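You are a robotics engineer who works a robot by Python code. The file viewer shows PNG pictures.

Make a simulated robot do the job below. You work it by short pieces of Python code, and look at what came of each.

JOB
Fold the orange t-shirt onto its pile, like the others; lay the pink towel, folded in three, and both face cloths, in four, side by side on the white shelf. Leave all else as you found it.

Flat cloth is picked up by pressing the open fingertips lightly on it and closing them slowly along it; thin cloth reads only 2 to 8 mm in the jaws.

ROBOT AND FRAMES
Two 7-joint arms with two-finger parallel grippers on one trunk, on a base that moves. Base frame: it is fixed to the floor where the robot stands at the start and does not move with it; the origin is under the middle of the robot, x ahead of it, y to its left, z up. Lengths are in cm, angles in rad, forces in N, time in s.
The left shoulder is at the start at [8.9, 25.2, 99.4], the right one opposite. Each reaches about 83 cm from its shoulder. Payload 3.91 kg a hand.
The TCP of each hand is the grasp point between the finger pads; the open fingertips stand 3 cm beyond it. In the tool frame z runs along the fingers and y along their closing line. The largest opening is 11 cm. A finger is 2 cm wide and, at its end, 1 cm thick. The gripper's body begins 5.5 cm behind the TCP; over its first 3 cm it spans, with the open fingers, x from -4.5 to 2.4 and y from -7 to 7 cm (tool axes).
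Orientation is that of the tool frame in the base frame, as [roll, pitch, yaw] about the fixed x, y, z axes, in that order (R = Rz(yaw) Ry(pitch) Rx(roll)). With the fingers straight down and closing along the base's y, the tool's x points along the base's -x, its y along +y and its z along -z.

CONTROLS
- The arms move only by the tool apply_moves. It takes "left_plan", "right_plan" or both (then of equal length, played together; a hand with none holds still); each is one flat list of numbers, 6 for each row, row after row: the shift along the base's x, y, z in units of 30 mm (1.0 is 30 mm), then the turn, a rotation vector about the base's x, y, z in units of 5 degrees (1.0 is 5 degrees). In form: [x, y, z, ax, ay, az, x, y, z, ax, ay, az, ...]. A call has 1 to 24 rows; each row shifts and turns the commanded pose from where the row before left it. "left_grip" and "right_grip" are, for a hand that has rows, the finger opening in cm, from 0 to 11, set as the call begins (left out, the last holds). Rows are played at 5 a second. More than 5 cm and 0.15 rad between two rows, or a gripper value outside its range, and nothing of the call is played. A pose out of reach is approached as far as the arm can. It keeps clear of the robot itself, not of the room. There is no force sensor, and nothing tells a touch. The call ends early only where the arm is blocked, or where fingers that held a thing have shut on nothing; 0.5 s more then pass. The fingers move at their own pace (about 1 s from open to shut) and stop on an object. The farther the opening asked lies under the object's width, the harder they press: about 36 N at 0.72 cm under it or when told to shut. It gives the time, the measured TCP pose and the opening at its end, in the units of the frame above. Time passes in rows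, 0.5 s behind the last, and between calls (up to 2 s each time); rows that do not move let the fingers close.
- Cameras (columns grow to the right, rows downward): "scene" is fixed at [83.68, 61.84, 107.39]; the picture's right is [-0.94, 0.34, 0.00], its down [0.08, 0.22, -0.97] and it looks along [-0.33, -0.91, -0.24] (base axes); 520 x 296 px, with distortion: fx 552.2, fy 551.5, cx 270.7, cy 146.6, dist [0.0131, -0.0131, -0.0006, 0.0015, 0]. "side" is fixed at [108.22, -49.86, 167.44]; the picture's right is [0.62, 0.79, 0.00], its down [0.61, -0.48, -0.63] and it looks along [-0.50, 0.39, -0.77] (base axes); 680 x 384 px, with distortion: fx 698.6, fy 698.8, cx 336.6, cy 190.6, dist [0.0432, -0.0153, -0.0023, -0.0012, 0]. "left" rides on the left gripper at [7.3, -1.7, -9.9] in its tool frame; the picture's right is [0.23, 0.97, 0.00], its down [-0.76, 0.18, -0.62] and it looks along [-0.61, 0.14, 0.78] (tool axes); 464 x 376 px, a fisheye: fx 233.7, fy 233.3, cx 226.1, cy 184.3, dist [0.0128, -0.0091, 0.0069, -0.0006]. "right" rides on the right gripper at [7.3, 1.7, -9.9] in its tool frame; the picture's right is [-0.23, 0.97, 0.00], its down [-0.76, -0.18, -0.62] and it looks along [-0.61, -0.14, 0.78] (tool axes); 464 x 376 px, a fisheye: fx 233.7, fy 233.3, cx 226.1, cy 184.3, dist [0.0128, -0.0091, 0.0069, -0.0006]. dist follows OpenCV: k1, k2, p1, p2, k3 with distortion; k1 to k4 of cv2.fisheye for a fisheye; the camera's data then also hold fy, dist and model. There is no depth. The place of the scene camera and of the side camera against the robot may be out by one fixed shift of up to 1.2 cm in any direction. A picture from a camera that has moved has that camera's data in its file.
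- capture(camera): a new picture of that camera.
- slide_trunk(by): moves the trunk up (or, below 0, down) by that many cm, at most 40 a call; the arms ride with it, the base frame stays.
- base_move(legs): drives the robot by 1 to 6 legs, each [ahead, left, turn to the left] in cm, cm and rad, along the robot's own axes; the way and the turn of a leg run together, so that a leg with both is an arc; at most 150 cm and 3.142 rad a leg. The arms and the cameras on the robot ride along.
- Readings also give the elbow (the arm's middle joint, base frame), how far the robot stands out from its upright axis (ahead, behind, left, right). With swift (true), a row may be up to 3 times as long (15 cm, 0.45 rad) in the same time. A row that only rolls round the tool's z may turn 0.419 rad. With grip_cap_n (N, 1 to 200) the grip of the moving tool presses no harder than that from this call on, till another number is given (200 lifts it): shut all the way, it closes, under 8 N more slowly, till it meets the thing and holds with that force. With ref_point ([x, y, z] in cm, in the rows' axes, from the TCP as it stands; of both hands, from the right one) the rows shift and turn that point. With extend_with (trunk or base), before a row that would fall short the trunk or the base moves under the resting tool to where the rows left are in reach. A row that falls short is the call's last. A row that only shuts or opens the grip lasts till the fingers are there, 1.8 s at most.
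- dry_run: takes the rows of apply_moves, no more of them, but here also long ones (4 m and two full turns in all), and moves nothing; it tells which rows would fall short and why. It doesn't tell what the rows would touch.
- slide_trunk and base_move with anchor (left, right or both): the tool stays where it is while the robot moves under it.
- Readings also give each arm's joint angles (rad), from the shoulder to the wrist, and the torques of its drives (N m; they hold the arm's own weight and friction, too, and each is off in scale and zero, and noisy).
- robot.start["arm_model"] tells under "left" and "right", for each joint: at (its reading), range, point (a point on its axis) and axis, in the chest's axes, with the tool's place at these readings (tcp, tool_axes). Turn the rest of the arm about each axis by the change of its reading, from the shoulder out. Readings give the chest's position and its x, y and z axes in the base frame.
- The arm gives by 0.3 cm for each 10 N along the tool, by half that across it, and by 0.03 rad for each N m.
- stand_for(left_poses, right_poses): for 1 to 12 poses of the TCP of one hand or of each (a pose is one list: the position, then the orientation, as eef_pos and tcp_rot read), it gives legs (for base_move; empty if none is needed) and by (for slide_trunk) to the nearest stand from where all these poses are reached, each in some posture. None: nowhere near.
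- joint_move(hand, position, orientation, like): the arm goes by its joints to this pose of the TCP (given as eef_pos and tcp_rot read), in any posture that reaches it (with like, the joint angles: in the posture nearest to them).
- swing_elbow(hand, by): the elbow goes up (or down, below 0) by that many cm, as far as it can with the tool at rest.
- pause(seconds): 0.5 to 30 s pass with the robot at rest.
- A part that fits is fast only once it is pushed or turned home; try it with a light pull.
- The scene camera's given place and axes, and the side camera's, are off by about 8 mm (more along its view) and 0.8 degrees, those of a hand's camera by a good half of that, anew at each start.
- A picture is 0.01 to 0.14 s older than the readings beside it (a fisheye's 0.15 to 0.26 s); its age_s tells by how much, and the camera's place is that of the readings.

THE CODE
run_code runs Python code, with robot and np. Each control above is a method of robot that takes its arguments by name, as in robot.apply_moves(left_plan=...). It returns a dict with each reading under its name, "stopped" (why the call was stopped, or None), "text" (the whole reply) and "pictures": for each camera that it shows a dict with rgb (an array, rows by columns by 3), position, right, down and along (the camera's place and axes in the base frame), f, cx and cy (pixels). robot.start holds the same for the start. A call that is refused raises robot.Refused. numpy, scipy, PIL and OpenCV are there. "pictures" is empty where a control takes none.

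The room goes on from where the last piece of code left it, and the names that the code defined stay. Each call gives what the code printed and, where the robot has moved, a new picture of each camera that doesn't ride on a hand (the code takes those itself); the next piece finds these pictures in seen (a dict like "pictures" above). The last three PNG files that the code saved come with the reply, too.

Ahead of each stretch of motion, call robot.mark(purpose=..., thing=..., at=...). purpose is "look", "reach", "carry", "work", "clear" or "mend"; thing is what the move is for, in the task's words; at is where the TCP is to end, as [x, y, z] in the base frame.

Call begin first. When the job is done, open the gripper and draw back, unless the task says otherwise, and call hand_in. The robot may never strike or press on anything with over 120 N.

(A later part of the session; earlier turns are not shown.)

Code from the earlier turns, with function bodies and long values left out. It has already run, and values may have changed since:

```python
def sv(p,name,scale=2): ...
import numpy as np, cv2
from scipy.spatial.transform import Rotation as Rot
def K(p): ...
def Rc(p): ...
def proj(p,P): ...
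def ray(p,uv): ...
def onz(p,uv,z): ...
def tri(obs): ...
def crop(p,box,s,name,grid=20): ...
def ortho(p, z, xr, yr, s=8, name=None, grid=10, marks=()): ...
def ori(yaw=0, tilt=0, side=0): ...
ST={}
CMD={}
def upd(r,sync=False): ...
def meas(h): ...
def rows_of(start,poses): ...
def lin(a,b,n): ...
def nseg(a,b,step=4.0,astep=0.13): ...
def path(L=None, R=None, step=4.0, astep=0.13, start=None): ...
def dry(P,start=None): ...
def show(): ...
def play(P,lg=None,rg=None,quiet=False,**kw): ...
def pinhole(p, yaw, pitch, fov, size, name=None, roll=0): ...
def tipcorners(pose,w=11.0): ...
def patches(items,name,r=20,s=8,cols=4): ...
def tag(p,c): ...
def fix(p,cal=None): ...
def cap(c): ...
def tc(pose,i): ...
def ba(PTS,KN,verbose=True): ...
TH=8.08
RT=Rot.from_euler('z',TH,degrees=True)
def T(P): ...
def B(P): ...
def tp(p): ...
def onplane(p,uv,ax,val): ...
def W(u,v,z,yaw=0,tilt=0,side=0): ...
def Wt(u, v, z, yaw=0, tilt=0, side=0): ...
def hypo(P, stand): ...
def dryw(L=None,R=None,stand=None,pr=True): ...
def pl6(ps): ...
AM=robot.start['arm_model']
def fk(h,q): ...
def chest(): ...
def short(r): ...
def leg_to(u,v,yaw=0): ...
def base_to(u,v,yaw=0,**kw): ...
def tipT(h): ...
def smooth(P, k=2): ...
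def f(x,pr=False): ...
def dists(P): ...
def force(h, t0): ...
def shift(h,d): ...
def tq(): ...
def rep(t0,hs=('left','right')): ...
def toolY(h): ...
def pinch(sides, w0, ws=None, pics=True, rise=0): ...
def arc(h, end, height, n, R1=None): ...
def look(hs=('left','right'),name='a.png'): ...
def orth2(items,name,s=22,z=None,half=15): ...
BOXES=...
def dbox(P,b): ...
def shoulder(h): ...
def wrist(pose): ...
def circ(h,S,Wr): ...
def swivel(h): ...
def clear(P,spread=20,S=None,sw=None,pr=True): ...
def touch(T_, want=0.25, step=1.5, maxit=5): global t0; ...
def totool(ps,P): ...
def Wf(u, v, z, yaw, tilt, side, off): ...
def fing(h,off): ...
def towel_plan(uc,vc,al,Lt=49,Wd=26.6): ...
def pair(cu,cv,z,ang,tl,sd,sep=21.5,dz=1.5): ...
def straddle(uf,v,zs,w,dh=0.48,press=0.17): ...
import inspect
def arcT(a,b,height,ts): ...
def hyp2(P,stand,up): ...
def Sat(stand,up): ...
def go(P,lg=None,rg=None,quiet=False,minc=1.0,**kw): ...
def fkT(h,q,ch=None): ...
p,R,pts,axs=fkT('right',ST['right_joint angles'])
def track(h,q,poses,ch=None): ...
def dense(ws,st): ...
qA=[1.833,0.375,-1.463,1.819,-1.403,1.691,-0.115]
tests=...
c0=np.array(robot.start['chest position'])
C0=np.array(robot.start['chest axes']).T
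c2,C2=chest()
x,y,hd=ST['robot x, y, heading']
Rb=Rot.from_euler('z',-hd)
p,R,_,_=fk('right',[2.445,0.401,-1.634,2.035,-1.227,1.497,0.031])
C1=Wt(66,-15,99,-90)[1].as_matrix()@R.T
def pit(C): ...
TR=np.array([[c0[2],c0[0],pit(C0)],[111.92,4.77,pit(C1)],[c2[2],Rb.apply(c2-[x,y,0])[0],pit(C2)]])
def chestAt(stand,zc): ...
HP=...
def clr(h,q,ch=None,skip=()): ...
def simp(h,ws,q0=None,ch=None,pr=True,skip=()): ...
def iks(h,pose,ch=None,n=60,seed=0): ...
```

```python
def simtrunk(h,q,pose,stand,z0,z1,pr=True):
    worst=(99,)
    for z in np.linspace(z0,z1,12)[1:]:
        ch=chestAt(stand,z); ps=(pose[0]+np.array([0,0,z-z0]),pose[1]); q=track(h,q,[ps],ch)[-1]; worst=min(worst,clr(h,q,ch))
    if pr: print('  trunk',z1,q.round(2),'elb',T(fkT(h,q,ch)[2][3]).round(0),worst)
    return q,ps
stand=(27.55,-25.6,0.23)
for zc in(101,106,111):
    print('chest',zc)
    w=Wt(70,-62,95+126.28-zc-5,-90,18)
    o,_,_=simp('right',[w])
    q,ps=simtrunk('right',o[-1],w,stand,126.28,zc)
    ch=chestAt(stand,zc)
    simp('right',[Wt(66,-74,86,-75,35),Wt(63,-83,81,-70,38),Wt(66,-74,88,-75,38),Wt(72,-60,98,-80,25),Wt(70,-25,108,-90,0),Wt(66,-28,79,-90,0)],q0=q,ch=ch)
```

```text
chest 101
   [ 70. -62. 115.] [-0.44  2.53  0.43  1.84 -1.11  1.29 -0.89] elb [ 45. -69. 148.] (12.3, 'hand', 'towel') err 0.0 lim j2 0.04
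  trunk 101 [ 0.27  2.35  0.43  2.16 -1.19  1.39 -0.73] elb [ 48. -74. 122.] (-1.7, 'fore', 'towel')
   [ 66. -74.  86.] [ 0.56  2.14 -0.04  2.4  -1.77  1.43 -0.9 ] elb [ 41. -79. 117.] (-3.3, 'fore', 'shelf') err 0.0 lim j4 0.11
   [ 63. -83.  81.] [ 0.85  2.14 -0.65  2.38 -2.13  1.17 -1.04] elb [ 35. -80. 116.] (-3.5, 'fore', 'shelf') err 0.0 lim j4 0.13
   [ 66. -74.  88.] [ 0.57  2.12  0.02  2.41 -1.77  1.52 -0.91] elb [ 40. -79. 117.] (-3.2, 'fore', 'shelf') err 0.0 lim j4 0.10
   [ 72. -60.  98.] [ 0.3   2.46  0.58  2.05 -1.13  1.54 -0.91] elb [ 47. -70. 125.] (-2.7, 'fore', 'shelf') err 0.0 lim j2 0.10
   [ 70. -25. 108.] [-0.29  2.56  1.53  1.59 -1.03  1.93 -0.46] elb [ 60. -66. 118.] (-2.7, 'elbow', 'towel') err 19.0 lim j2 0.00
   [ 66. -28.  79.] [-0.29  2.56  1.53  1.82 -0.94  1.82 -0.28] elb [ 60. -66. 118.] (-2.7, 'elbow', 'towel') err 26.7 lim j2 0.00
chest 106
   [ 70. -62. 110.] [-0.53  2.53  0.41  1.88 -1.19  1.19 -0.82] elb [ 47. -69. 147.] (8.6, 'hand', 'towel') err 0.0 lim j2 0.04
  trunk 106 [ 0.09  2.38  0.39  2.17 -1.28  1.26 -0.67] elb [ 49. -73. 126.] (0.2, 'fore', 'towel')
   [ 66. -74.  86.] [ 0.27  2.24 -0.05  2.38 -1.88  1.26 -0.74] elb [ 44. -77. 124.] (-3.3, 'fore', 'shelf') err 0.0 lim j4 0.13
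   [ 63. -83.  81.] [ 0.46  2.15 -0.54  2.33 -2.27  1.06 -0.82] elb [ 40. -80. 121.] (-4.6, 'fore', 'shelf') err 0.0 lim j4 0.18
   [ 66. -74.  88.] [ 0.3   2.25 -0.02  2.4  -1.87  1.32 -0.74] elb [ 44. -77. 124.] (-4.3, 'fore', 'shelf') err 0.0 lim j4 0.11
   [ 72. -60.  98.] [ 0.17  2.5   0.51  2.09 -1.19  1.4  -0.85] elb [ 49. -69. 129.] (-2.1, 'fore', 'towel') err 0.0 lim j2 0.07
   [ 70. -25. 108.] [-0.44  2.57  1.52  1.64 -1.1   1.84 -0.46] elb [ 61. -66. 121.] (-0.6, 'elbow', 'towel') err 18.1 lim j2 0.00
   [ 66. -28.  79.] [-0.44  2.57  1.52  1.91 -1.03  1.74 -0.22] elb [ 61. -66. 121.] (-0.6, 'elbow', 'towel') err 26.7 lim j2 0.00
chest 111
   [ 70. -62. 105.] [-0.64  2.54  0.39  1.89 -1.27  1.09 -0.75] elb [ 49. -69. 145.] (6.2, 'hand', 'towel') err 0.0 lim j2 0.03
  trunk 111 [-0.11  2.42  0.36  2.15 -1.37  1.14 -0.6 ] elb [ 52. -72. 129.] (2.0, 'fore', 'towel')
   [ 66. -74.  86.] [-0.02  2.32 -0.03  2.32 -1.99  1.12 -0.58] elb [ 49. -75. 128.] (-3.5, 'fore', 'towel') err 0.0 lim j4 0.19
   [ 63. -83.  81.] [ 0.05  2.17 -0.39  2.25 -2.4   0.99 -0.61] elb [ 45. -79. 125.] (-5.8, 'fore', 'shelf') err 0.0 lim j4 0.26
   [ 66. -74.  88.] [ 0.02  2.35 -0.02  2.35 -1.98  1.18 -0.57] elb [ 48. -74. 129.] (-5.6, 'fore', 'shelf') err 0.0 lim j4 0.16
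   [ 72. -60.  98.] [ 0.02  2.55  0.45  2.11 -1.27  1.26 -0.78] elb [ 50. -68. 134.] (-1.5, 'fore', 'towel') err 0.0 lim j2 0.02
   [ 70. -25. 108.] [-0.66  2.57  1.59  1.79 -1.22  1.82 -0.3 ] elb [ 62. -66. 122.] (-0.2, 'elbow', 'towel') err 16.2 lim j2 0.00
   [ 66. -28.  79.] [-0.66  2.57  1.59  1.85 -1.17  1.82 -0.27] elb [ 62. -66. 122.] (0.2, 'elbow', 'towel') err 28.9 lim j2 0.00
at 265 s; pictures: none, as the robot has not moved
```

```python
def swv(h,q,ch):
    p,R,pts,_=fkT(h,q,ch); S,E,Wr=T(pts[1]),T(pts[3]),T(pts[5]); c,r,o,u=circ(h,S,Wr); e=E-c; return np.degrees(np.arctan2(e@u,e@o))
def toswivel(h,q,pose,sw,ch):
    q=track(h,q,[pose]*3,ch)[-1]; rg=np.array(AM[h]['range'])
    for it in range(200):
        d=sw-swv(h,q,ch)
        if abs(d)<0.5: return q
        p,R,pts,axs=fkT(h,q,ch); J=np.array([np.r_[np.cross(axs[i],(p-pts[i])/100),axs[i]] for i in range(7)]).T
        n=np.linalg.svd(J)[2][-1]; g=(swv(h,q+0.01*n,ch)-swv(h,q,ch))/0.01
        q2=q+n*np.clip(d/g,-0.08,0.08)
        if ((q2<rg[:,0])|(q2>rg[:,1])).any(): return q
        q=track(h,q2,[pose],ch)[-1]
    return q
qN=np.array([2.138,0.571,-1.922,2.138,-1.7,1.276,0.009])
import time; t_=time.time()
for stand in[(27.6,-25.6,0),(28.1,-17,0)]:
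  for zc in(101,108):
    ch=chestAt(stand,zc); pre=Wt(74,-60,93,-80,15)
    q0=simp('right',[Wt(70,stand[1]-15,95,-90),pre],q0=qN,ch=ch,pr=False)[0][-1]
    for sw in(-35,-20,0):
        q=toswivel('right',q0,pre,sw,ch)
        o,wr,er=simp('right',[Wt(68,-72,87,-72,32),Wt(63,-83,81,-65,40),Wt(68,-72,88,-72,32),Wt(74,-58,99,-80,15),Wt(72,stand[1]-5,108,-90,0),Wt(66,stand[1]-8,79,-90,0)],q0=q,ch=ch,pr=False,skip=('table',))
        print(stand,zc,sw,'%.0f'%swv('right',q,ch),clr('right',q,ch),wr,'err %.1f'%er,o[1].round(2),o[-1].round(2))
print(time.time()-t_)
```

```text
(27.6, -25.6, 0) 101 -35 -4 (-5.7, 'fore', 'shelf') (-7.8, 'elbow', 'towel') err 0.0 [ 2.34  1.88 -1.77  2.42 -2.34  1.63 -1.49] [ 2.5   0.48 -1.84  2.21 -1.42  1.32  0.1 ]
(27.6, -25.6, 0) 101 -20 -4 (-5.7, 'fore', 'shelf') (-7.8, 'elbow', 'towel') err 0.0 [ 2.34  1.88 -1.77  2.42 -2.34  1.63 -1.49] [ 2.5   0.48 -1.84  2.21 -1.42  1.32  0.1 ]
(27.6, -25.6, 0) 101 0 -0 (-7.0, 'fore', 'shelf') (-7.8, 'elbow', 'shelf') err 0.0 [ 2.48  1.9  -1.87  2.42 -2.35  1.67 -1.52] [ 2.5   0.48 -1.83  2.21 -1.42  1.32  0.1 ]
(27.6, -25.6, 0) 108 -35 -9 (-6.6, 'fore', 'shelf') (-8.0, 'elbow', 'towel') err 0.0 [ 1.79  1.77 -1.62  2.33 -2.49  1.43 -1.25] [ 2.04  0.51 -1.68  2.14 -1.71  1.48  0.08]
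(27.6, -25.6, 0) 108 -20 -9 (-6.6, 'fore', 'shelf') (-8.0, 'elbow', 'towel') err 0.0 [ 1.79  1.77 -1.62  2.33 -2.49  1.43 -1.25] [ 2.04  0.51 -1.68  2.14 -1.71  1.48  0.08]
(27.6, -25.6, 0) 108 0 0 (-7.0, 'fore', 'shelf') (-7.4, 'elbow', 'towel') err 0.0 [ 2.12  1.79 -1.91  2.33 -2.5   1.47 -1.31] [ 2.11  0.5  -1.76  2.14 -1.68  1.41  0.09]
(28.1, -17, 0) 101 -35 -7 (-2.6, 'fore', 'shelf') (-3.8, 'elbow', 'shelf') err 0.0 [ 2.38  1.99 -1.76  2.2  -2.33  1.45 -1.76] [ 2.61  0.45 -1.94  2.22 -1.37  1.21  0.1 ]
(28.1, -17, 0) 101 -20 -7 (-2.6, 'fore', 'shelf') (-3.8, 'elbow', 'shelf') err 0.0 [ 2.38  1.99 -1.76  2.2  -2.33  1.45 -1.76] [ 2.61  0.45 -1.94  2.22 -1.37  1.21  0.1 ]
(28.1, -17, 0) 101 0 -0 (-3.0, 'fore', 'shelf') (-3.5, 'elbow', 'shelf') err 0.0 [ 2.74  2.04 -1.99  2.2  -2.39  1.57 -1.88] [ 2.64  0.43 -1.98  2.22 -1.35  1.17  0.09]
(28.1, -17, 0) 108 -35 -13 (-2.8, 'fore', 'shelf') (-4.9, 'elbow', 'shelf') err 0.0 [ 1.6   1.88 -1.48  2.12 -2.43  1.15 -1.4 ] [ 2.07  0.5  -1.72  2.16 -1.7   1.45  0.1 ]
(28.1, -17, 0) 108 -20 -13 (-2.8, 'fore', 'shelf') (-4.9, 'elbow', 'shelf') err 0.0 [ 1.6   1.88 -1.48  2.12 -2.43  1.15 -1.4 ] [ 2.07  0.5  -1.72  2.16 -1.7   1.45  0.1 ]
(28.1, -17, 0) 108 0 0 (-3.2, 'fore', 'shelf') (-3.5, 'elbow', 'towel') err 0.0 [ 2.28  1.91 -1.99  2.12 -2.47  1.3  -1.59] [ 2.23  0.47 -1.88  2.16 -1.63  1.3   0.11]
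1.3439350128173828
at 265 s; pictures: none, as the robot has not moved
```

```python
stand=(28.1,-10.5,0)
qc=np.array(ST['right_joint angles']); chT=chestAt(stand,126.28)
w0=fkT('right',qc,chT)[:2]; print(T(w0[0]))
for zc in(102,106):
    print('== chest',zc)
    q,ps=simtrunk('right',qc,w0,stand,126.28,zc); ch=chestAt(stand,zc)
    lookp=Wt(64,-68,91,-80,24)
    for sw in(-25,-10):
        q1=simp('right',[lookp],q0=q,ch=ch,pr=False)[0][-1]
        q2=toswivel('right',q1,lookp,sw,ch); print(' sw',sw,'%.0f'%swv('right',q2,ch),q2.round(2),clr('right',q2,ch),T(fkT('right',q2,ch)[2][3]).round(0))
        ls=[q+(q2-q)*t for t in np.linspace(0,1,15)]
        print('   joint line',min(clr('right',a,ch) for a in ls),[T(fkT('right',a,ch)[0]).round(0).tolist() for a in ls[::3]])
        simp('right',[Wt(63,-83,81,-70,42),Wt(64,-72,90,-75,35),Wt(68,-55,103,-80,20),Wt(70,-20,108,-90,0),Wt(66,-20,79,-90,0)],q0=q2,ch=ch,skip=('table',))
```

```text
[ 68.683292   -55.24409369 124.78688304]
== chest 102
  trunk 102 [ 0.55  2.18  0.26  2.03 -1.22  1.61 -1.04] elb [ 41. -62. 120.] (8.5, 'fore', 'towel')
 sw -25 -15 [ 2.61  1.71 -1.61  2.13 -1.86  2.   -1.46] (2.5, 'fore', 'towel') [ 35. -69. 100.]
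   joint line (0.4, 'fore', 'towel') [[69.0, -55.0, 101.0], [63.0, -63.0, 101.0], [60.0, -68.0, 98.0], [60.0, -69.0, 95.0], [62.0, -68.0, 93.0]]
   [ 63. -83.  81.] [ 2.44  1.97 -1.85  2.   -2.38  1.37 -1.8 ] elb [ 27. -68.  97.] (2.1, 'fore', 'towel') err 0.0 lim j5 0.48
   [ 64. -72.  90.] [ 2.55  1.8  -1.64  2.19 -2.1   1.89 -1.62] elb [ 33. -69.  99.] (2.9, 'fore', 'shelf') err 0.0 lim j6 0.12
   [ 68. -55. 103.] [ 0.55  2.12  0.48  2.01 -1.23  1.8  -1.18] elb [ 41. -63. 119.] (3.7, 'fore', 'towel') err 0.0 lim j6 0.21
   [ 70. -20. 108.] [-0.2   2.56  1.51  1.78 -0.86  1.78 -0.31] elb [ 58. -51. 121.] (10.4, 'fore', 'towel') err 3.9 lim j2 0.00
   [ 66. -20.  79.] [-0.69  2.56  1.56  2.24 -1.31  1.56  0.09] elb [ 65. -51. 109.] (11.1, 'elbow', 'towel') err 7.4 lim j2 0.00
 sw -10 -10 [ 2.08  1.72 -1.13  2.13 -1.81  1.92 -1.44] (2.5, 'fore', 'towel') [ 35. -69. 102.]
   joint line (1.6, 'fore', 'towel') [[69.0, -55.0, 101.0], [65.0, -62.0, 101.0], [62.0, -66.0, 99.0], [61.0, -67.0, 96.0], [62.0, -67.0, 94.0]]
   [ 63. -83.  81.] [ 1.91  1.94 -1.5   2.   -2.3   1.22 -1.65] elb [ 28. -68. 104.] (1.8, 'fore', 'towel') err 0.0 lim j4 0.52
   [ 64. -72.  90.] [ 2.02  1.82 -1.19  2.19 -2.03  1.77 -1.55] elb [ 32. -69. 103.] (2.5, 'fore', 'shelf') err 0.0 lim j6 0.24
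   [ 68. -55. 103.] [ 0.55  2.12  0.48  2.01 -1.23  1.8  -1.18] elb [ 41. -63. 119.] (3.5, 'fore', 'towel') err 0.0 lim j6 0.21
   [ 70. -20. 108.] [-0.2   2.56  1.51  1.78 -0.86  1.78 -0.31] elb [ 58. -51. 121.] (10.4, 'fore', 'towel') err 3.9 lim j2 0.00
   [ 66. -20.  79.] [-0.83  2.56  1.44  2.25 -1.52  1.46  0.12] elb [ 66. -51. 104.] (9.5, 'fore', 'pile') err 6.0 lim j2 0.00
== chest 106
  trunk 106 [ 0.48  2.2   0.27  2.   -1.21  1.59 -1.05] elb [ 41. -62. 125.] (10.7, 'fore', 'towel')
 sw -25 -15 [ 2.94  1.74 -2.07  2.14 -1.96  1.96 -1.46] (2.5, 'fore', 'towel') [ 35. -69. 102.]
   joint line (-1.5, 'fore', 'towel') [[69.0, -55.0, 104.0], [62.0, -65.0, 105.0], [57.0, -70.0, 100.0], [58.0, -70.0, 95.0], [61.0, -68.0, 93.0]]
   [ 63. -83.  81.] [ 2.77  2.01 -2.2   1.96 -2.52  1.39 -1.86] elb [ 27. -67.  96.] (2.1, 'fore', 'towel') err 0.0 lim j1 0.20
   [ 64. -72.  90.] [ 2.88  1.83 -2.08  2.19 -2.23  1.87 -1.62] elb [ 32. -69. 100.] (2.9, 'fore', 'shelf') err 0.0 lim j1 0.09
   [ 68. -55. 103.] [ 0.45  2.08  0.45  2.07 -1.3   1.73 -1.13] elb [ 41. -64. 122.] (3.7, 'fore', 'towel') err 0.0 lim j6 0.28
   [ 70. -20. 108.] [-0.37  2.56  1.56  1.79 -0.98  1.78 -0.29] elb [ 60. -51. 122.] (10.8, 'fore', 'towel') err 3.9 lim j2 0.00
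   [ 66. -20.  79.] [-0.99  2.56  1.57  2.23 -1.56  1.57  0.08] elb [ 65. -51. 105.] (11.1, 'elbow', 'towel') err 8.4 lim j2 0.00
 sw -10 -10 [ 2.46  1.72 -1.65  2.14 -1.91  1.88 -1.42] (2.4, 'fore', 'towel') [ 34. -69. 104.]
   joint line (0.1, 'fore', 'towel') [[69.0, -55.0, 104.0], [63.0, -64.0, 104.0], [60.0, -68.0, 101.0], [59.0, -69.0, 96.0], [62.0, -68.0, 94.0]]
   [ 63. -83.  81.] [ 2.29  1.91 -1.91  1.96 -2.43  1.26 -1.68] elb [ 28. -68. 103.] (1.8, 'fore', 'towel') err 0.0 lim j5 0.43
   [ 64. -72.  90.] [ 2.41  1.8  -1.69  2.19 -2.16  1.77 -1.55] elb [ 32. -69. 103.] (2.5, 'fore', 'shelf') err 0.0 lim j6 0.24
   [ 68. -55. 103.] [ 0.45  2.08  0.45  2.07 -1.3   1.73 -1.13] elb [ 41. -64. 122.] (3.5, 'fore', 'towel') err 0.0 lim j6 0.28
   [ 70. -20. 108.] [-0.37  2.56  1.56  1.79 -0.98  1.78 -0.29] elb [ 60. -51. 122.] (10.8, 'fore', 'towel') err 3.9 lim j2 0.00
   [ 66. -20.  79.] [-0.72  2.56  1.56  2.24 -1.3   1.55  0.09] elb [ 64. -51. 113.] (11.1, 'elbow', 'towel') err 11.8 lim j2 0.00
at 265 s; pictures: none, as the robot has not moved
```

```python
def rel(stand,a,l,z,yaw,tilt=0,side=0):
    d=Rot.from_euler('z',stand[2],degrees=True).apply([a,l,0]); return Wt(stand[0]+d[0],stand[1]+d[1],z,yaw+stand[2],tilt,side)
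for stand in[(24,-14,-30),(24,-20,-30),(22,-22,-40),(26,-18,-40),(20,-25,-30)]:
  for zc in(102,108):
    ch=chestAt(stand,zc); pre=Wt(62,-62,93,-75,22)
    q0=simp('right',[rel(stand,42,-15,95,-90),pre],q0=qN,ch=ch,pr=False)[0][-1]
    for sw in(-10,5):
        q=toswivel('right',q0,pre,sw,ch)
        o,wr,er=simp('right',[Wt(63,-73,87,-70,35),Wt(63,-83,81,-65,42),Wt(63,-73,89,-70,35),Wt(62,-60,103,-75,15)],q0=q,ch=ch,pr=False,skip=('table',))
        o2,wr2,er2=simp('right',[Wt(72,-73,86,-60,35),Wt(79,-83,78.6,-50,35),Wt(72,-73,89,-60,35),Wt(66,-60,103,-75,15)],q0=q,ch=ch,pr=False,skip=('table',))
        print(stand,zc,'sw %.0f'%swv('right',q,ch),wr,'%.1f'%er,o[1].round(1),'|',wr2,'%.1f'%er2,o2[1].round(1))
```

```text
(24, -14, -30) 102 sw -10 (2.1, 'fore', 'shelf') 0.0 [ 2.1  0.9 -1.5  1.6 -2.4  1.4 -1.7] | (1.2, 'fore', 'shelf') 0.0 [ 2.1  0.4 -1.4  0.7 -2.1  1.1 -2.3]
(24, -14, -30) 102 sw 5 (1.8, 'fore', 'shelf') 0.0 [ 2.3  0.9 -1.8  1.6 -2.3  1.3 -1.6] | (0.3, 'fore', 'shelf') 0.0 [ 2.2  0.4 -1.7  0.7 -1.9  1.  -2.3]
(24, -14, -30) 108 sw -10 (2.0, 'fore', 'shelf') 0.0 [ 1.9  0.9 -1.5  1.5 -2.4  1.3 -1.7] | (0.8, 'fore', 'shelf') 0.0 [ 1.9  0.2 -1.4  0.4 -2.1  0.9 -2.5]
(24, -14, -30) 108 sw 5 (1.6, 'fore', 'shelf') 0.0 [ 2.1  0.8 -1.9  1.5 -2.3  1.2 -1.6] | (-0.0, 'fore', 'shelf') 0.0 [ 2.   0.2 -1.7  0.4 -1.9  0.9 -2.4]
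(24, -20, -30) 102 sw -4 (1.2, 'fore', 'shelf') 0.0 [ 2.2  0.9 -1.6  1.8 -2.3  1.5 -1.5] | (-0.7, 'fore', 'shelf') 0.0 [ 2.1  0.4 -1.6  1.  -2.1  1.2 -2.1]
(24, -20, -30) 102 sw 5 (0.9, 'fore', 'shelf') 0.0 [ 2.3  0.9 -1.8  1.8 -2.3  1.4 -1.5] | (-1.3, 'fore', 'shelf') 0.0 [ 2.2  0.4 -1.7  1.  -2.   1.1 -2.1]
(24, -20, -30) 108 sw -10 (1.3, 'fore', 'shelf') 0.0 [ 1.9  0.8 -1.6  1.7 -2.5  1.4 -1.5] | (-0.8, 'fore', 'shelf') 0.0 [ 1.9  0.4 -1.5  0.8 -2.2  1.1 -2.1]
(24, -20, -30) 108 sw 5 (0.7, 'fore', 'shelf') 0.0 [ 2.1  0.8 -1.9  1.7 -2.4  1.3 -1.4] | (-1.8, 'fore', 'shelf') 0.0 [ 2.   0.4 -1.8  0.8 -2.   1.  -2.1]
(22, -22, -40) 102 sw -9 (1.7, 'fore', 'shelf') 0.0 [ 2.1  0.5 -1.6  1.5 -2.4  1.5 -1.6] | (2.1, 'fore', 'shelf') 34.3 [ 2.1 -0.2 -1.4  0.2 -2.1  1.  -2.5]
(22, -22, -40) 102 sw 5 (1.4, 'fore', 'shelf') 0.0 [ 2.3  0.5 -1.8  1.5 -2.2  1.4 -1.5] | (1.3, 'fore', 'shelf') 33.8 [ 2.1 -0.2 -1.6  0.2 -1.9  1.  -2.5]
(22, -22, -40) 108 sw -10 (1.6, 'fore', 'shelf') 0.0 [ 2.   0.5 -1.6  1.4 -2.4  1.4 -1.6] | (0.4, 'fore', 'shelf') 2.3 [ 1.9 -0.1 -1.5  0.3 -2.2  1.  -2.4]
(22, -22, -40) 108 sw 5 (1.3, 'fore', 'shelf') 0.0 [ 2.1  0.5 -1.9  1.4 -2.3  1.3 -1.5] | (0.2, 'fore', 'shelf') 2.3 [ 2.  -0.1 -1.6  0.3 -2.   0.9 -2.3]
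(26, -18, -40) 102 sw -10 (1.9, 'fore', 'shelf') 0.0 [ 2.1  0.7 -1.5  1.6 -2.4  1.4 -1.7] | (0.8, 'fore', 'shelf') 0.0 [ 2.1  0.1 -1.5  0.6 -2.1  1.1 -2.3]
(26, -18, -40) 102 sw 5 (1.6, 'fore', 'shelf') 0.0 [ 2.3  0.6 -1.8  1.6 -2.3  1.3 -1.6] | (0.0, 'fore', 'shelf') 0.0 [ 2.1  0.1 -1.7  0.6 -2.   1.  -2.3]
(26, -18, -40) 108 sw -10 (1.8, 'fore', 'shelf') 0.0 [ 1.9  0.6 -1.6  1.5 -2.5  1.3 -1.7] | (0.5, 'fore', 'shelf') 0.4 [ 1.9 -0.1 -1.5  0.3 -2.1  0.9 -2.5]
(26, -18, -40) 108 sw 5 (1.4, 'fore', 'shelf') 0.0 [ 2.1  0.6 -1.9  1.5 -2.3  1.2 -1.5] | (-0.2, 'fore', 'shelf') 0.4 [ 2.  -0.1 -1.7  0.3 -1.9  0.9 -2.5]
(20, -25, -30) 102 sw -3 (0.6, 'fore', 'shelf') 0.0 [ 2.2  0.7 -1.7  1.7 -2.3  1.5 -1.4] | (-1.3, 'fore', 'shelf') 0.0 [ 2.1  0.3 -1.6  0.9 -2.1  1.2 -2.1]
(20, -25, -30) 102 sw 5 (0.3, 'fore', 'shelf') 0.0 [ 2.3  0.7 -1.8  1.7 -2.2  1.5 -1.4] | (-1.7, 'fore', 'shelf') 0.0 [ 2.2  0.3 -1.7  0.9 -2.   1.1 -2. ]
(20, -25, -30) 108 sw -10 (0.7, 'fore', 'shelf') 0.0 [ 2.   0.7 -1.6  1.6 -2.4  1.5 -1.5] | (-1.3, 'fore', 'shelf') 0.0 [ 1.9  0.2 -1.5  0.7 -2.2  1.1 -2.1]
(20, -25, -30) 108 sw 5 (0.2, 'fore', 'shelf') 0.0 [ 2.1  0.7 -1.9  1.6 -2.3  1.4 -1.3] | (-2.1, 'fore', 'shelf') 0.0 [ 2.   0.2 -1.7  0.7 -2.   1.  -2.1]
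at 265 s; pictures: none, as the robot has not moved
```

```python
def standnow():
    x,y,hd=ST['robot x, y, heading']; b=T([x,y,0]); return (b[0],b[1],np.degrees(hd)-TH)
def simbase(qs,s0,s1,zc):
    return min(clr(h,q,chestAt(np.array(s0)+(np.array(s1)-np.array(s0))*t,zc)) for t in np.linspace(0,1,10) for h,q in qs.items())
SF=(24,-16,-30); zc=104; ch=chestAt(SF,zc); pre=Wt(62,-62,93,-72,38)
q0=simp('right',[rel(SF,42,-15,95,-90),pre],q0=qN,ch=ch,pr=False)[0][-1]
qpre=toswivel('right',q0,pre,-3,ch); print(qpre.round(2),swv('right',qpre,ch),clr('right',qpre,ch))
simp('right',[Wt(63,-73,86,-70,45),Wt(63,-83,81,-68,48),Wt(63,-73,87,-70,48),Wt(64,-62,97,-72,38)],q0=qpre,ch=ch)
qtop,ps=simtrunk('right',qpre,pre,SF,zc,126.28)
tgt=fkT('right',qtop)[:2]; print('target now',T(tgt[0]).round(1),qtop.round(2))
qc=np.array(ST['right_joint angles'])
for t in np.linspace(0,1,9):
    a=qc+(qtop-qc)*t; p,R,pts,_=fkT('right',a); print(T(p+R.apply([0,0,3])).round(0),T(pts[3]).round(0),clr('right',a))
print('base',simbase({'right':qtop,'left':ST['left_joint angles']},standnow(),SF,126.28))
ql=np.array(ST['left_joint angles']); wl=fkT('left',ql,chestAt(SF,126.28))[:2]; print('left then',T(wl[0]).round(1)); simtrunk('left',ql,wl,SF,126.28,zc)
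```

```text
[ 2.26  0.59 -1.46  1.96 -2.05  2.   -1.2 ] -2.040857477254479 (8.0, 'fore', 'shelf')
   [ 63. -73.  86.] [ 2.16  0.77 -1.61  1.89 -2.35  1.72 -1.37] elb [ 31. -73. 103.] (1.1, 'hand', 'pile') err 0.0 lim j6 0.29
   [ 63. -83.  81.] [ 2.08  0.87 -1.67  1.7  -2.49  1.41 -1.51] elb [ 27. -74. 101.] (0.1, 'hand', 'pile') err 0.0 lim j5 0.37
   [ 63. -73.  87.] [ 2.17  0.76 -1.62  1.91 -2.39  1.74 -1.36] elb [ 31. -73. 103.] (0.3, 'hand', 'pile') err 0.0 lim j6 0.26
   [ 64. -62.  97.] [ 2.35  0.53 -1.46  1.85 -1.99  2.   -1.26] elb [ 37. -69. 109.] (2.8, 'hand', 'pile') err 0.0 lim j6 0.01
  trunk 126.28 [ 1.89  0.5  -1.64  1.66 -2.04  1.77 -1.33] elb [ 31. -65. 132.] (8.2, 'fore', 'shelf')
target now [ 82.  -45.1 117.6] [ 1.89  0.5  -1.64  1.66 -2.04  1.77 -1.33]
[ 68. -71. 122.] [ 39. -73. 148.] (15.4, 'hand', 'towel')
[ 63. -81. 121.] [ 32. -79. 144.] (13.4, 'elbow', 'wall')
[ 60. -85. 115.] [ 29. -82. 137.] (8.7, 'hand', 'towel')
[ 61. -84. 108.] [ 29. -84. 129.] (2.0, 'hand', 'towel')
[ 65. -78. 103.] [ 34. -83. 123.] (0.0, 'hand', 'shelf')
[ 70. -70. 101.] [ 41. -81. 120.] (0.0, 'hand', 'shelf')
[ 76. -61. 103.] [ 48. -76. 120.] (0.5, 'fore', 'towel')
[ 80. -53. 108.] [ 55. -71. 125.] (2.8, 'elbow', 'towel')
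[ 83. -46. 115.] [ 58. -64. 132.] (10.5, 'elbow', 'towel')
base (10.4, 'elbow', 'towel')
left then [ 60.5 -15.4 104.7]
  trunk 104 [ 2.94  0.56 -2.48  2.5   1.75 -0.84 -0.02] elb [ 71.   5. 122.] (9.9, 'hand', 'table')
at 265 s; pictures: none, as the robot has not moved
```

```python
res=[]; t_=time.time()
for V in[(52,-72,120),(50,-76,120),(48,-72,118),(50,-70,116),(54,-76,120),(50,-80,120),(46,-72,116)]:
  for tl in(0,15,30):
    for V2 in[(56,-55,114),(62,-50,112)]:
        ws=[Wt(*V,-90,tl),Wt(*V2,-80,tl*0.6+10),Wt(78,-44,112,-50,30)]
        o,wr,er=simp('right',ws,pr=False)
        if er<0.3: res.append((V,tl,V2,wr,o[0].round(2),o[-1].round(2)))
for r_ in res:
    if r_[-1][1]<1.3: print(r_)
print(len(res),time.time()-t_)
```

```text
0 2.874868392944336
at 265 s; pictures: none, as the robot has not moved
```

```python
simp('right',[Wt(56,-82,121,-90,8),Wt(48,-83,121,-90,0),Wt(47.5,-80,120.5,-90),Wt(48,-73,119.5,-90),Wt(51,-62,117.5,-90),Wt(60,-48,115,-90)])
print()
simp('right',[Wt(52,-78,116,-90,20),Wt(46,-80,112,-90,20),Wt(50,-62,112,-90,10),Wt(60,-48,112,-90,10)])
# joint-space lines to other targets
rs=np.random.RandomState(1); best=[]
for i in range(400):
    w=Wt(rs.uniform(55,85),rs.uniform(-65,-25),rs.uniform(108,128),rs.uniform(-120,-40),rs.uniform(0,50))
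    q=track('right',qtop,[w]*4)[-1]
    if np.linalg.norm(fkT('right',q)[0]-w[0])>0.1 or q[1]>1.4: continue
    ls=[qc+(q-qc)*t for t in np.linspace(0,1,11)]; ps=np.array([fkT('right',a)[0] for a in ls])
    d=ps[-1]-ps[0]; tt=np.clip((ps-ps[0])@d/(d@d),0,1); dev=np.linalg.norm(ps-ps[0]-tt[:,None]*d,axis=1).max()
    sink=min(ps[0,2],ps[-1,2])-ps[:,2].min()
    best.append((min(clr('right',a) for a in ls),round(dev,1),round(sink,1),T(w[0]).round(0),q.round(2)))
best.sort(key=lambda b:-b[0][0])
for b in best[:8]: print(b)
```

```text
[ 56. -82. 121.] [ 0.53  1.98 -0.23  1.85 -1.29  1.68 -1.42] elb [ 25. -81. 139.] (10.7, 'elbow', 'wall') err 0.0 lim j6 0.33
   [ 48. -83. 121.] [ 0.94  2.14 -0.65  1.92 -1.13  1.66 -1.59] elb [ 18. -80. 139.] (10.0, 'fore', 'wall') err 0.0 lim j6 0.34
   [ 48. -80. 120.] [ 0.96  2.16 -0.65  2.03 -1.11  1.64 -1.51] elb [ 17. -79. 139.] (11.5, 'fore', 'wall') err 0.0 lim j6 0.37
   [ 48. -73. 120.] [ 0.91  2.14 -0.54  2.22 -1.06  1.59 -1.27] elb [ 18. -79. 139.] (12.5, 'elbow', 'wall') err 0.0 lim j4 0.29
   [ 51. -62. 118.] [ 0.43  1.99  0.03  2.39 -1.04  1.51 -0.82] elb [ 27. -81. 140.] (10.8, 'elbow', 'wall') err 0.0 lim j4 0.12
   [ 60. -48. 115.] [-0.32  2.49  0.59  2.22 -0.9   1.08 -0.62] elb [ 42. -69. 150.] (11.7, 'elbow', 'wall') err 0.0 lim j2 0.07

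   [ 52. -78. 116.] [ 0.58  2.12 -0.41  2.25 -1.44  1.49 -1.13] elb [ 23. -79. 142.] (8.7, 'hand', 'towel') err 0.0 lim j4 0.26
   [ 46. -80. 112.] [ 0.79  2.27 -0.8   2.39 -1.54  1.31 -1.19] elb [ 17. -77. 143.] (7.2, 'hand', 'towel') err 0.0 lim j4 0.12
   [ 50. -62. 112.] [-0.69  1.68  1.13  2.51 -1.36  1.84 -0.54] elb [ 33. -83. 129.] (6.9, 'hand', 'towel') err 1.1 lim j4 0.00
   [ 60. -48. 112.] [-0.88  2.33  1.18  2.23 -1.28  1.54 -0.25] elb [ 50. -73. 139.] (9.2, 'elbow', 'wall') err 0.5 lim j2 0.23
((8.1, 'elbow', 'wall'), 15.0, 4.4, array([ 60., -59., 130.]), array([ 2.27,  1.14, -1.52,  2.  , -1.14,  2.  , -1.08]))
((8.1, 'elbow', 'wall'), 14.1, 5.9, array([ 58., -56., 125.]), array([ 2.17,  1.16, -1.5 ,  2.16, -1.12,  1.89, -0.76]))
((8.0, 'hand', 'towel'), 15.9, 4.9, array([ 59., -62., 122.]), array([ 2.15,  1.3 , -1.56,  2.3 , -1.47,  1.93, -1.27]))
((7.5, 'hand', 'towel'), 17.0, 7.0, array([ 64., -63., 131.]), array([ 2.54,  1.07, -1.9 ,  1.89, -1.3 ,  1.97, -1.12]))
((7.2, 'hand', 'towel'), 15.9, 7.9, array([ 69., -59., 129.]), array([ 2.2 ,  0.98, -1.55,  1.95, -1.57,  1.97, -1.41]))
((7.1, 'hand', 'towel'), 14.5, 6.7, array([ 62., -56., 127.]), array([ 2.19,  1.04, -1.54,  2.  , -1.19,  1.93, -0.74]))
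((7.0, 'hand', 'towel'), 12.0, 6.6, array([ 59., -43., 130.]), array([ 2.38,  0.66, -1.59,  2.12, -1.14,  1.87, -0.82]))
((6.8, 'hand', 'towel'), 11.9, 6.3, array([ 55., -46., 124.]), array([ 2.22,  0.84, -1.5 ,  2.33, -1.1 ,  1.78, -0.72]))
at 265 s; pictures: none, as the robot has not moved
```

```python
def simanchor(h,q,s0,s1,z0,z1,pr=True):
    ps=fkT(h,q,chestAt(s0,z0))[:2]; worst=(99,); er=0
    for t in np.linspace(0,1,12)[1:]:
        ch=chestAt(np.array(s0)+(np.array(s1)-np.array(s0))*t,z0+(z1-z0)*t); q=track(h,q,[ps],ch)[-1]; worst=min(worst,clr(h,q,ch)); er=max(er,np.linalg.norm(fkT(h,q,ch)[0]-ps[0]))
    if pr: print('  anchor',q.round(2),'elb',T(fkT(h,q,ch)[2][3]).round(0),worst,'err %.1f'%er)
    return q,ps
best=[]
for u_ in(56,60):
 for v_ in(-54,-59):
  for z_ in(119,123):
   for yw in(-90,-70):
    for tl in(5,18,30):
     w=Wt(u_,v_,z_,yw,tl); q0=track('right',np.array([2.15,1.2,-1.55,2.2,-1.3,1.9,-1.0]),[w]*4)[-1]
     if np.linalg.norm(fkT('right',q0)[0]-w[0])>0.1 or q0[1]>1.4: continue
     q=q0; ls=[qc+(q-qc)*t for t in np.linspace(0,1,11)]; ps=np.array([fkT('right',a)[0] for a in ls])
     d=ps[-1]-ps[0]; tt=np.clip((ps-ps[0])@d/(d@d),0,1); dev=np.linalg.norm(ps-ps[0]-tt[:,None]*d,axis=1).max()
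     best.append((min(clr('right',a) for a in ls),round(dev,1),round(min(ps[0,2],ps[-1,2])-ps[:,2].min(),1),(u_,v_,z_,yw,tl),q.round(2)))
best=[b for b in best if b[2]<4.5]; best.sort(key=lambda b:-b[0][0])
for b in best[:8]: print(b)
b=best[0]; sn=standnow()
q,ps=simanchor('right',b[4],sn,SF,126.28,126.28)
q,ps=simtrunk('right',q,ps,SF,126.28,104)
simp('right',[Wt(63,-66,92,-72,36),Wt(63,-75,87,-70,42),Wt(63,-83,81,-68,42)],q0=q,ch=chestAt(SF,104))
simanchor('left',ql,SF,SF,126.28,104)
```

```text
((7.8, 'hand', 'towel'), 14.5, 4.1, (56, -59, 119, -70, 5), array([ 2.16,  1.28, -1.54,  2.29, -1.21,  1.89, -0.87]))
((7.2, 'hand', 'towel'), 14.6, 4.3, (56, -59, 119, -90, 5), array([ 2.17,  1.27, -1.57,  2.28, -1.19,  1.9 , -0.52]))
  anchor [ 2.    0.63 -1.58  1.54 -1.41  1.75 -1.53] elb [ 27. -67. 135.] (11.1, 'elbow', 'wall') err 0.0
  trunk 104 [ 2.39  0.75 -1.38  1.86 -1.39  1.87 -1.31] elb [ 30. -72. 109.] (5.9, 'fore', 'towel')
   [ 63. -66.  92.] [ 2.37  0.65 -1.62  1.88 -1.99  1.81 -1.27] elb [ 34. -71. 109.] (5.9, 'fore', 'towel') err 0.0 lim j6 0.20
   [ 63. -75.  87.] [ 2.29  0.79 -1.73  1.83 -2.22  1.61 -1.4 ] elb [ 30. -73. 106.] (2.9, 'hand', 'pile') err 0.0 lim j6 0.40
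   [ 63. -83.  81.] [ 2.2   0.86 -1.78  1.64 -2.31  1.35 -1.54] elb [ 28. -74. 103.] (2.3, 'hand', 'pile') err 0.0 lim j5 0.55
  anchor [ 2.34  0.74 -0.96  2.28  2.24 -2.    0.17] elb [ 76.   7. 109.] (19.0, 'upper', 'table') err 0.0
at 265 s; pictures: none, as the robot has not moved
```

```python
robot.mark(purpose='reach',thing='teal face cloth',at=[float(x) for x in B([63,-82,83])])
w=Wt(56,-59,119,-70,5); a=pl6([w])[0]
r=robot.joint_move(hand='right',position=a[:3],orientation=a[3:],like=[2.16,1.28,-1.54,2.29,-1.21,1.89,-0.87]); upd(r,True); print(r['stopped']); show()
assert ST['right_joint angles'][1]<1.5 and not r['stopped']
r=base_to(*SF,anchor='right'); print(r['text'][:300])
print(tipT('right'),tipT('left'),clr('right',ST['right_joint angles']))
look(('right',))
```

```text
None
left [ 59.2    1.67 104.63] err [0. 0. 0.] aerr 0.000 w 2.56 q [1.489, 0.859, -1.428, 2.279, 1.501, -1.66, -0.161] elb [48.01, 30.12, 121.61]
right [ 63.61 -50.32 121.97] err [0. 0. 0.] aerr 0.000 w 5.98 q [2.121, 1.281, -1.496, 2.295, -1.211, 1.902, -0.859] elb [50.21, -75.3, 131.4]
t 270.6 base [30.87, -21.51, 0.145] chest [29.38, -21.45, 126.23] out [37.0, 28.0, 55.0, 63.0] trunk [-51.4, 0.1]
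[-5.96564231609085, 8.500817294645161, -0.527576172037157] None
left [ 62.08  -6.72 104.68] err [0. 0. 0.] aerr 0.000 w 2.56 q [1.494, 0.859, -1.424, 2.285, 1.504, -1.662, -0.157] elb [66.91, 23.41, 121.48]
right [ 63.45 -50.55 121.97] err [0. 0. 0.] aerr 0.000 w 5.98 q [1.991, 0.637, -1.553, 1.546, -1.421, 1.773, -1.532] elb [35.5, -62.09, 134.19]
t 275.6 base [26.13, -12.43, -0.391] chest [24.76, -11.57, 126.16] out [54.0, 28.0, 55.0, 49.0] trunk [-51.3, 0.1]
stand [ 24.12 -15.98   0.  ] -30.482649789615188
t: 275.6
left_eef_pos: [62.08, -6.72, 104.68]
left_tcp_rot: [-3.102, -0.005, 1.178]
left_gripper_width: 2.56
left_joint angles: [1.494, 0.859, -1.424, 2.285, 1.504, -1.662, -0.157]
left_joint torques: [15.0, 1.45, 8.16, 0.91, 0.09, -0.08, -0.03]
left_elbow: [66.91, 23.41, 121.48]
right_eef_pos: [63.
[ 55.79594083 -59.20482686 118.98058157] [ 60.42458502 -15.30565897 101.68238853] (15.4, 'hand', 'towel')
at 276 s; pictures: scene, side, a.png
```

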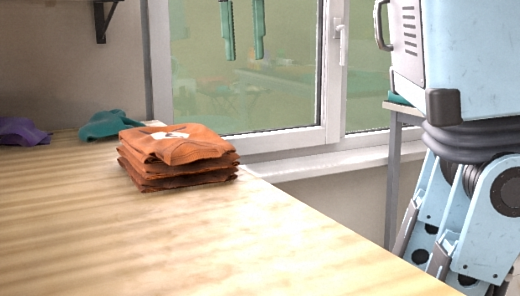

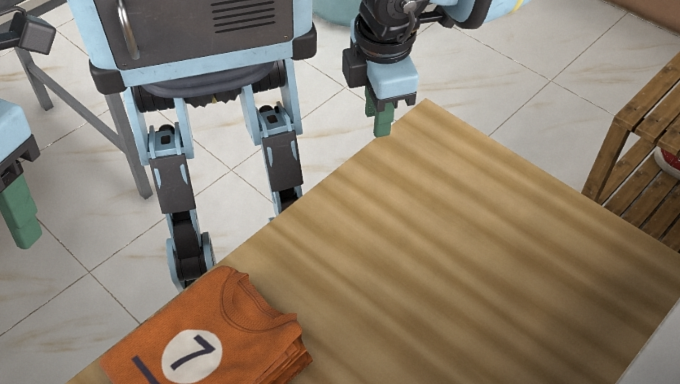

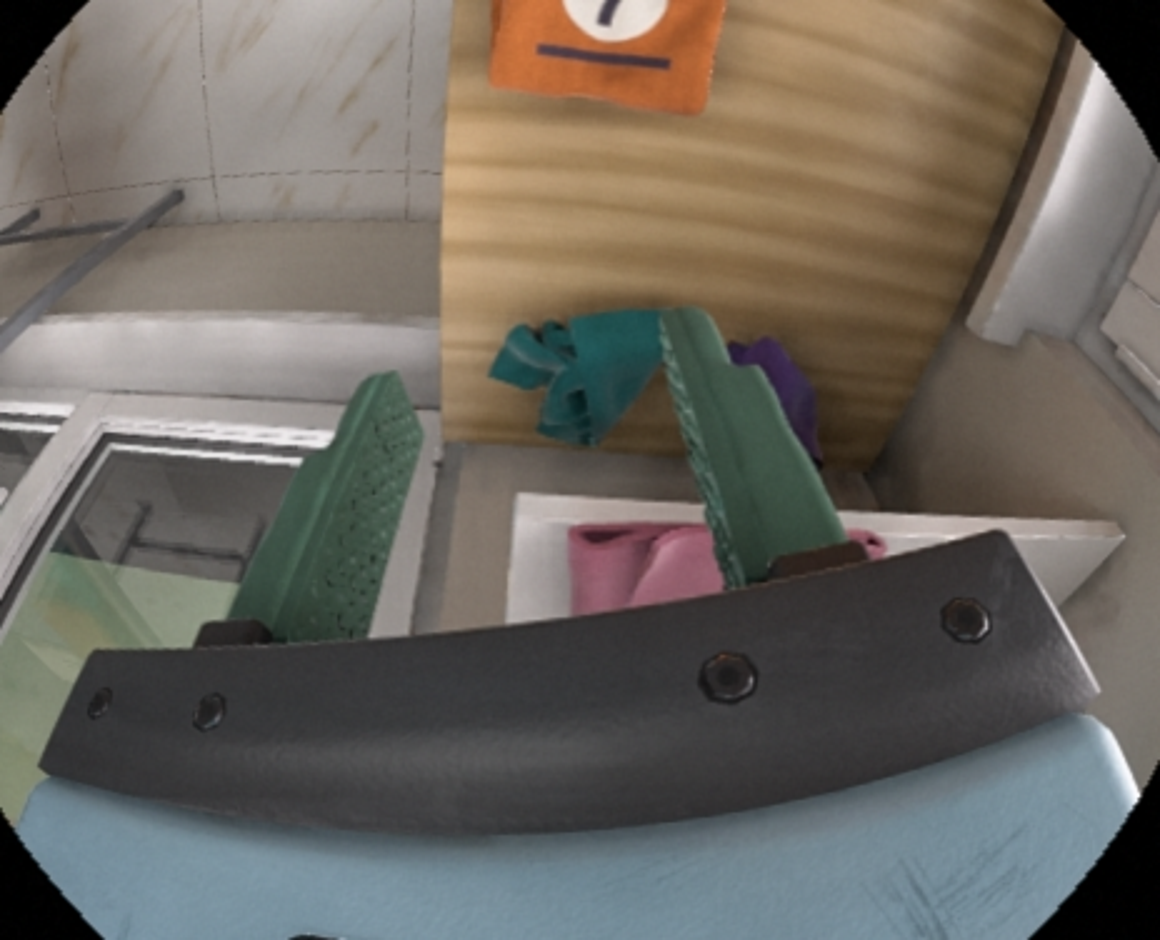

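```python
pT0=cap('right')
r=robot.slide_trunk(by=-22,anchor='left'); upd(r,True); print(r['stopped']); show()
print(tipT('right'),tipT('left'),clr('right',ST['right_joint angles']),clr('left',ST['left_joint angles']))
pT1=cap('right')
def go(P,lg=None,rg=None,quiet=False,minc=1.0,skip=(),**kw):
    n=len(next(iter(P.values())))
    idx=np.unique(np.linspace(0,n-1,min(n,24)).round().astype(int))
    s=short(dryw(*[[P[h][i] for i in idx] if h in P else None for h in('left','right')],pr=False))
    c=min(simp(h,P[h],pr=False,skip=skip)[1] for h in P)
    if s!='ok' or c[0]<minc: print('NOT PLAYED',s,c); raise RuntimeError('plan')
    r=play(P,lg=lg,rg=rg,quiet=quiet,**kw)
    e={h:np.linalg.norm(meas(h)[0]-CMD[h][0]) for h in P}
    if max(e.values())>1.0:
        print('FELL SHORT',e,r['text'][:600]); upd(r,True); raise RuntimeError('short')
    return r
go(path(R=[Wt(62,-72,91,-72,26)],step=3),rg=8.0)
pT2=cap('right'); look(('right',)); print(clr('right',ST['right_joint angles']))
```

```text
None
left [ 62.01  -6.74 104.77] err [0. 0. 0.] aerr 0.000 w 2.56 q [2.313, 0.737, -0.932, 2.299, 2.232, -2.007, 0.187] elb [75.0, 17.1, 109.09]
right [ 63.45 -50.6  100.11] err [0. 0. 0.] aerr 0.000 w 5.98 q [2.224, 0.719, -1.162, 1.864, -1.47, 2.012, -1.292] elb [41.29, -67.2, 106.19]
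t 279.4 base [26.13, -12.42, -0.391] chest [32.24, -14.68, 104.47] out [54.0, 32.0, 53.0, 52.0] trunk [-29.3, 22.1]
[ 55.78326857 -59.25636511  97.12059707] [ 60.36085573 -15.33090315 101.77180079] (5.8, 'fore', 'towel') (19.4, 'upper', 'table')
NOT PLAYED ok (0.0, 'fore', 'towel')
Traceback (most recent call last):
  File "code127", line 16, in <module>
    go(path(R=[Wt(62,-72,91,-72,26)],step=3),rg=8.0)
    ~~^^^^^^^^^^^^^^^^^^^^^^^^^^^^^^^^^^^^^^^^^^^^^^
  File "code127", line 10, in go
    if s!='ok' or c[0]<minc: print('NOT PLAYED',s,c); raise RuntimeError('plan')
                                                      ^^^^^^^^^^^^^^^^^^^^^^^^^^
RuntimeError: plan
at 279 s; pictures: scene, side
```

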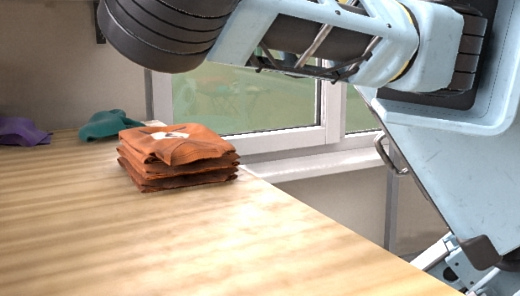

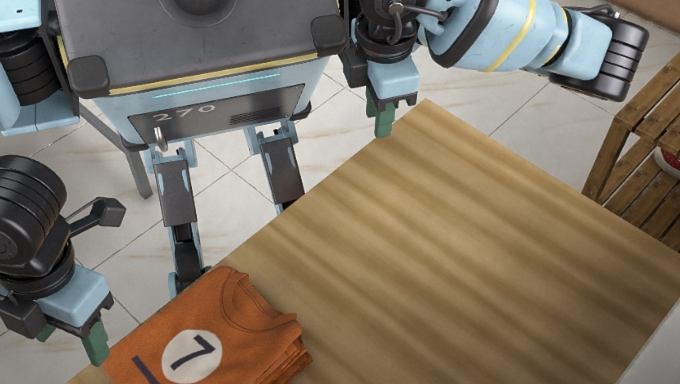

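```python
look(('right',)); crop(pT0,(185,110,335,190),8,'c.png',20)
simp('right',[Wt(61,-68,92,-72,30),Wt(62,-74,88,-72,38)])
```

```text
[ 61. -68.  92.] [ 2.19  0.73 -1.37  1.87 -2.01  1.89 -1.41] elb [ 31. -72. 105.] (4.5, 'fore', 'shelf') err 0.0 lim j6 0.11
   [ 62. -74.  88.] [ 2.13  0.79 -1.47  1.82 -2.24  1.75 -1.48] elb [ 30. -73. 103.] (3.2, 'fore', 'shelf') err 0.0 lim j6 0.26
at 279 s; pictures: a.png, c.png
```

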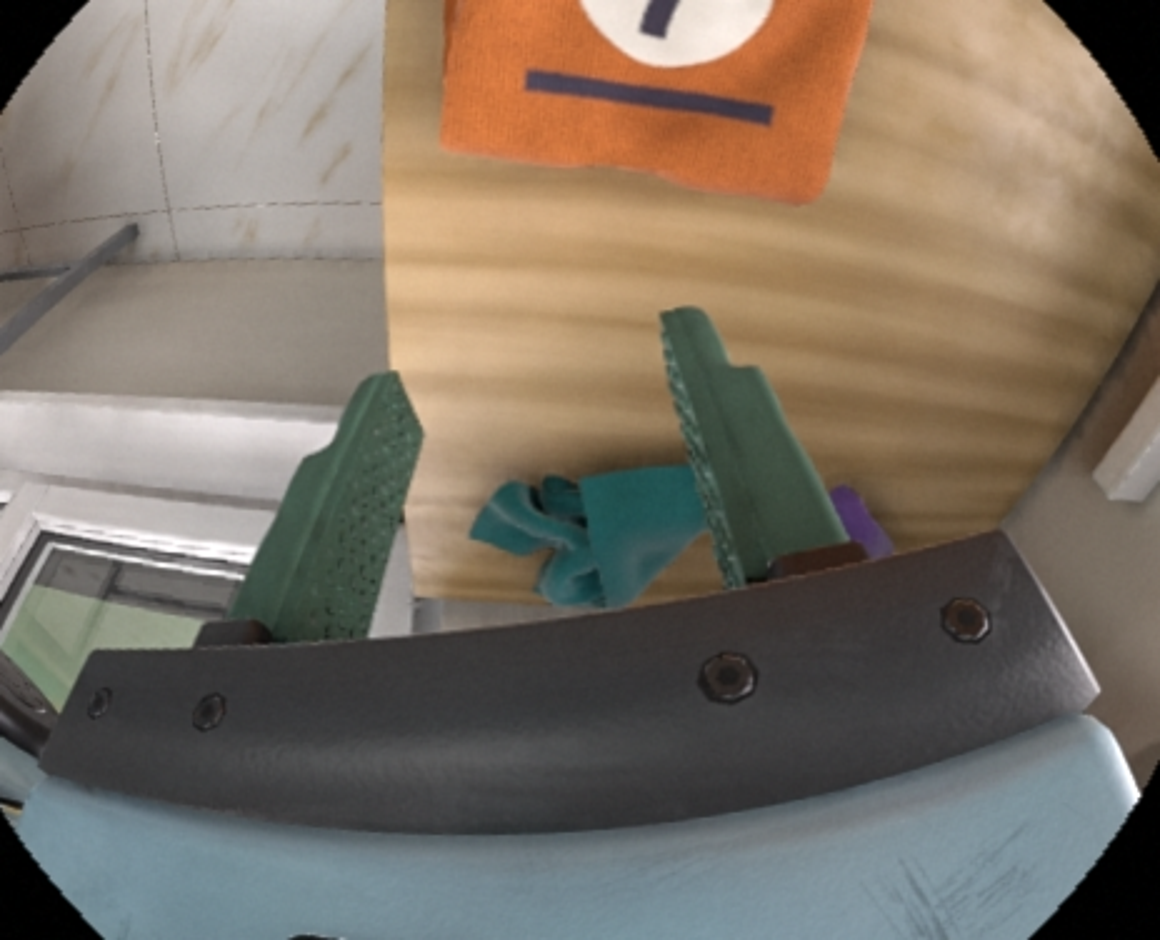

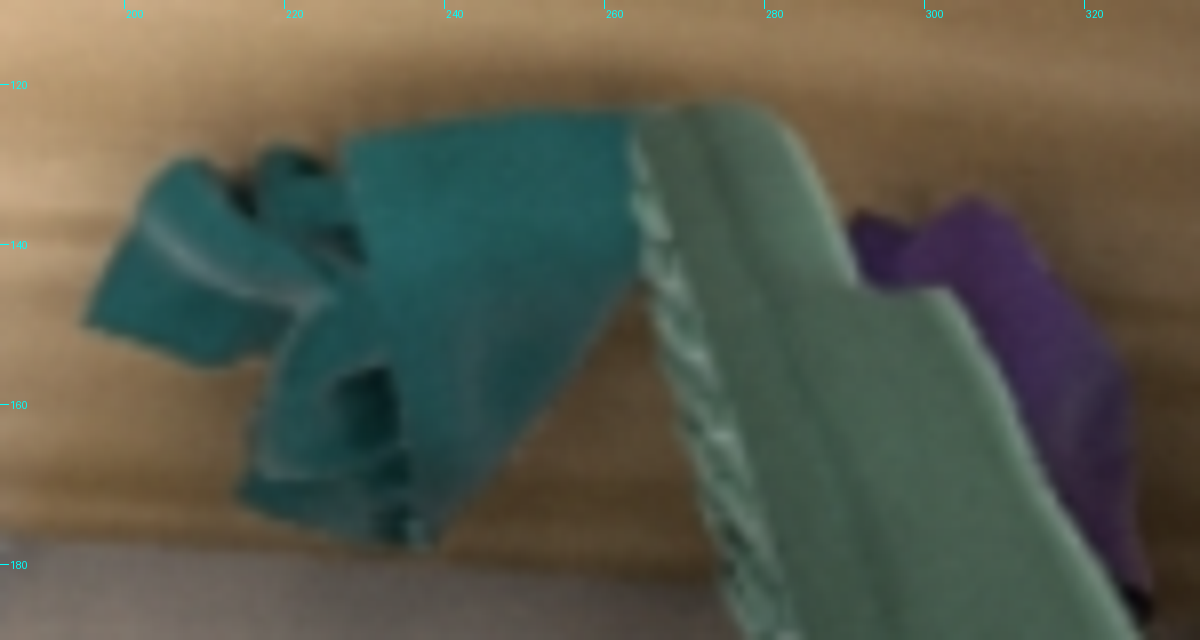

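```python
pT1=cap('right')
go(smooth(path(R=[Wt(60,-68,92,-74,30),Wt(60.5,-73.5,87.5,-76,38)],step=3),1),rg=6.0)
pT2=cap('right'); look(('right',)); print(clr('right',ST['right_joint angles']))
crop(pT2,(130,60,370,240),5,'c.png',20)
```

```text
left [ 62.04  -6.72 104.69] err [ 0.03  0.02 -0.08] aerr 0.000 w 2.56 q [2.32, 0.733, -0.929, 2.293, 2.239, -2.011, 0.188] elb [75.1, 17.0, 108.9]
right [ 69.51 -62.57  89.76] err [-0.03 -0.01 -0.1 ] aerr 0.005 w 5.98 q [2.332, 0.798, -1.733, 1.868, -2.11, 1.679, -1.306] elb [39.11, -68.3, 106.79]
t 281.2 base [26.13, -12.42, -0.391] chest [32.31, -14.71, 104.16] out [64.0, 32.0, 53.0, 54.0] trunk [-29.3, 22.1]
(3.7, 'fore', 'shelf')
at 281 s; pictures: scene, side, a.png, c.png
```

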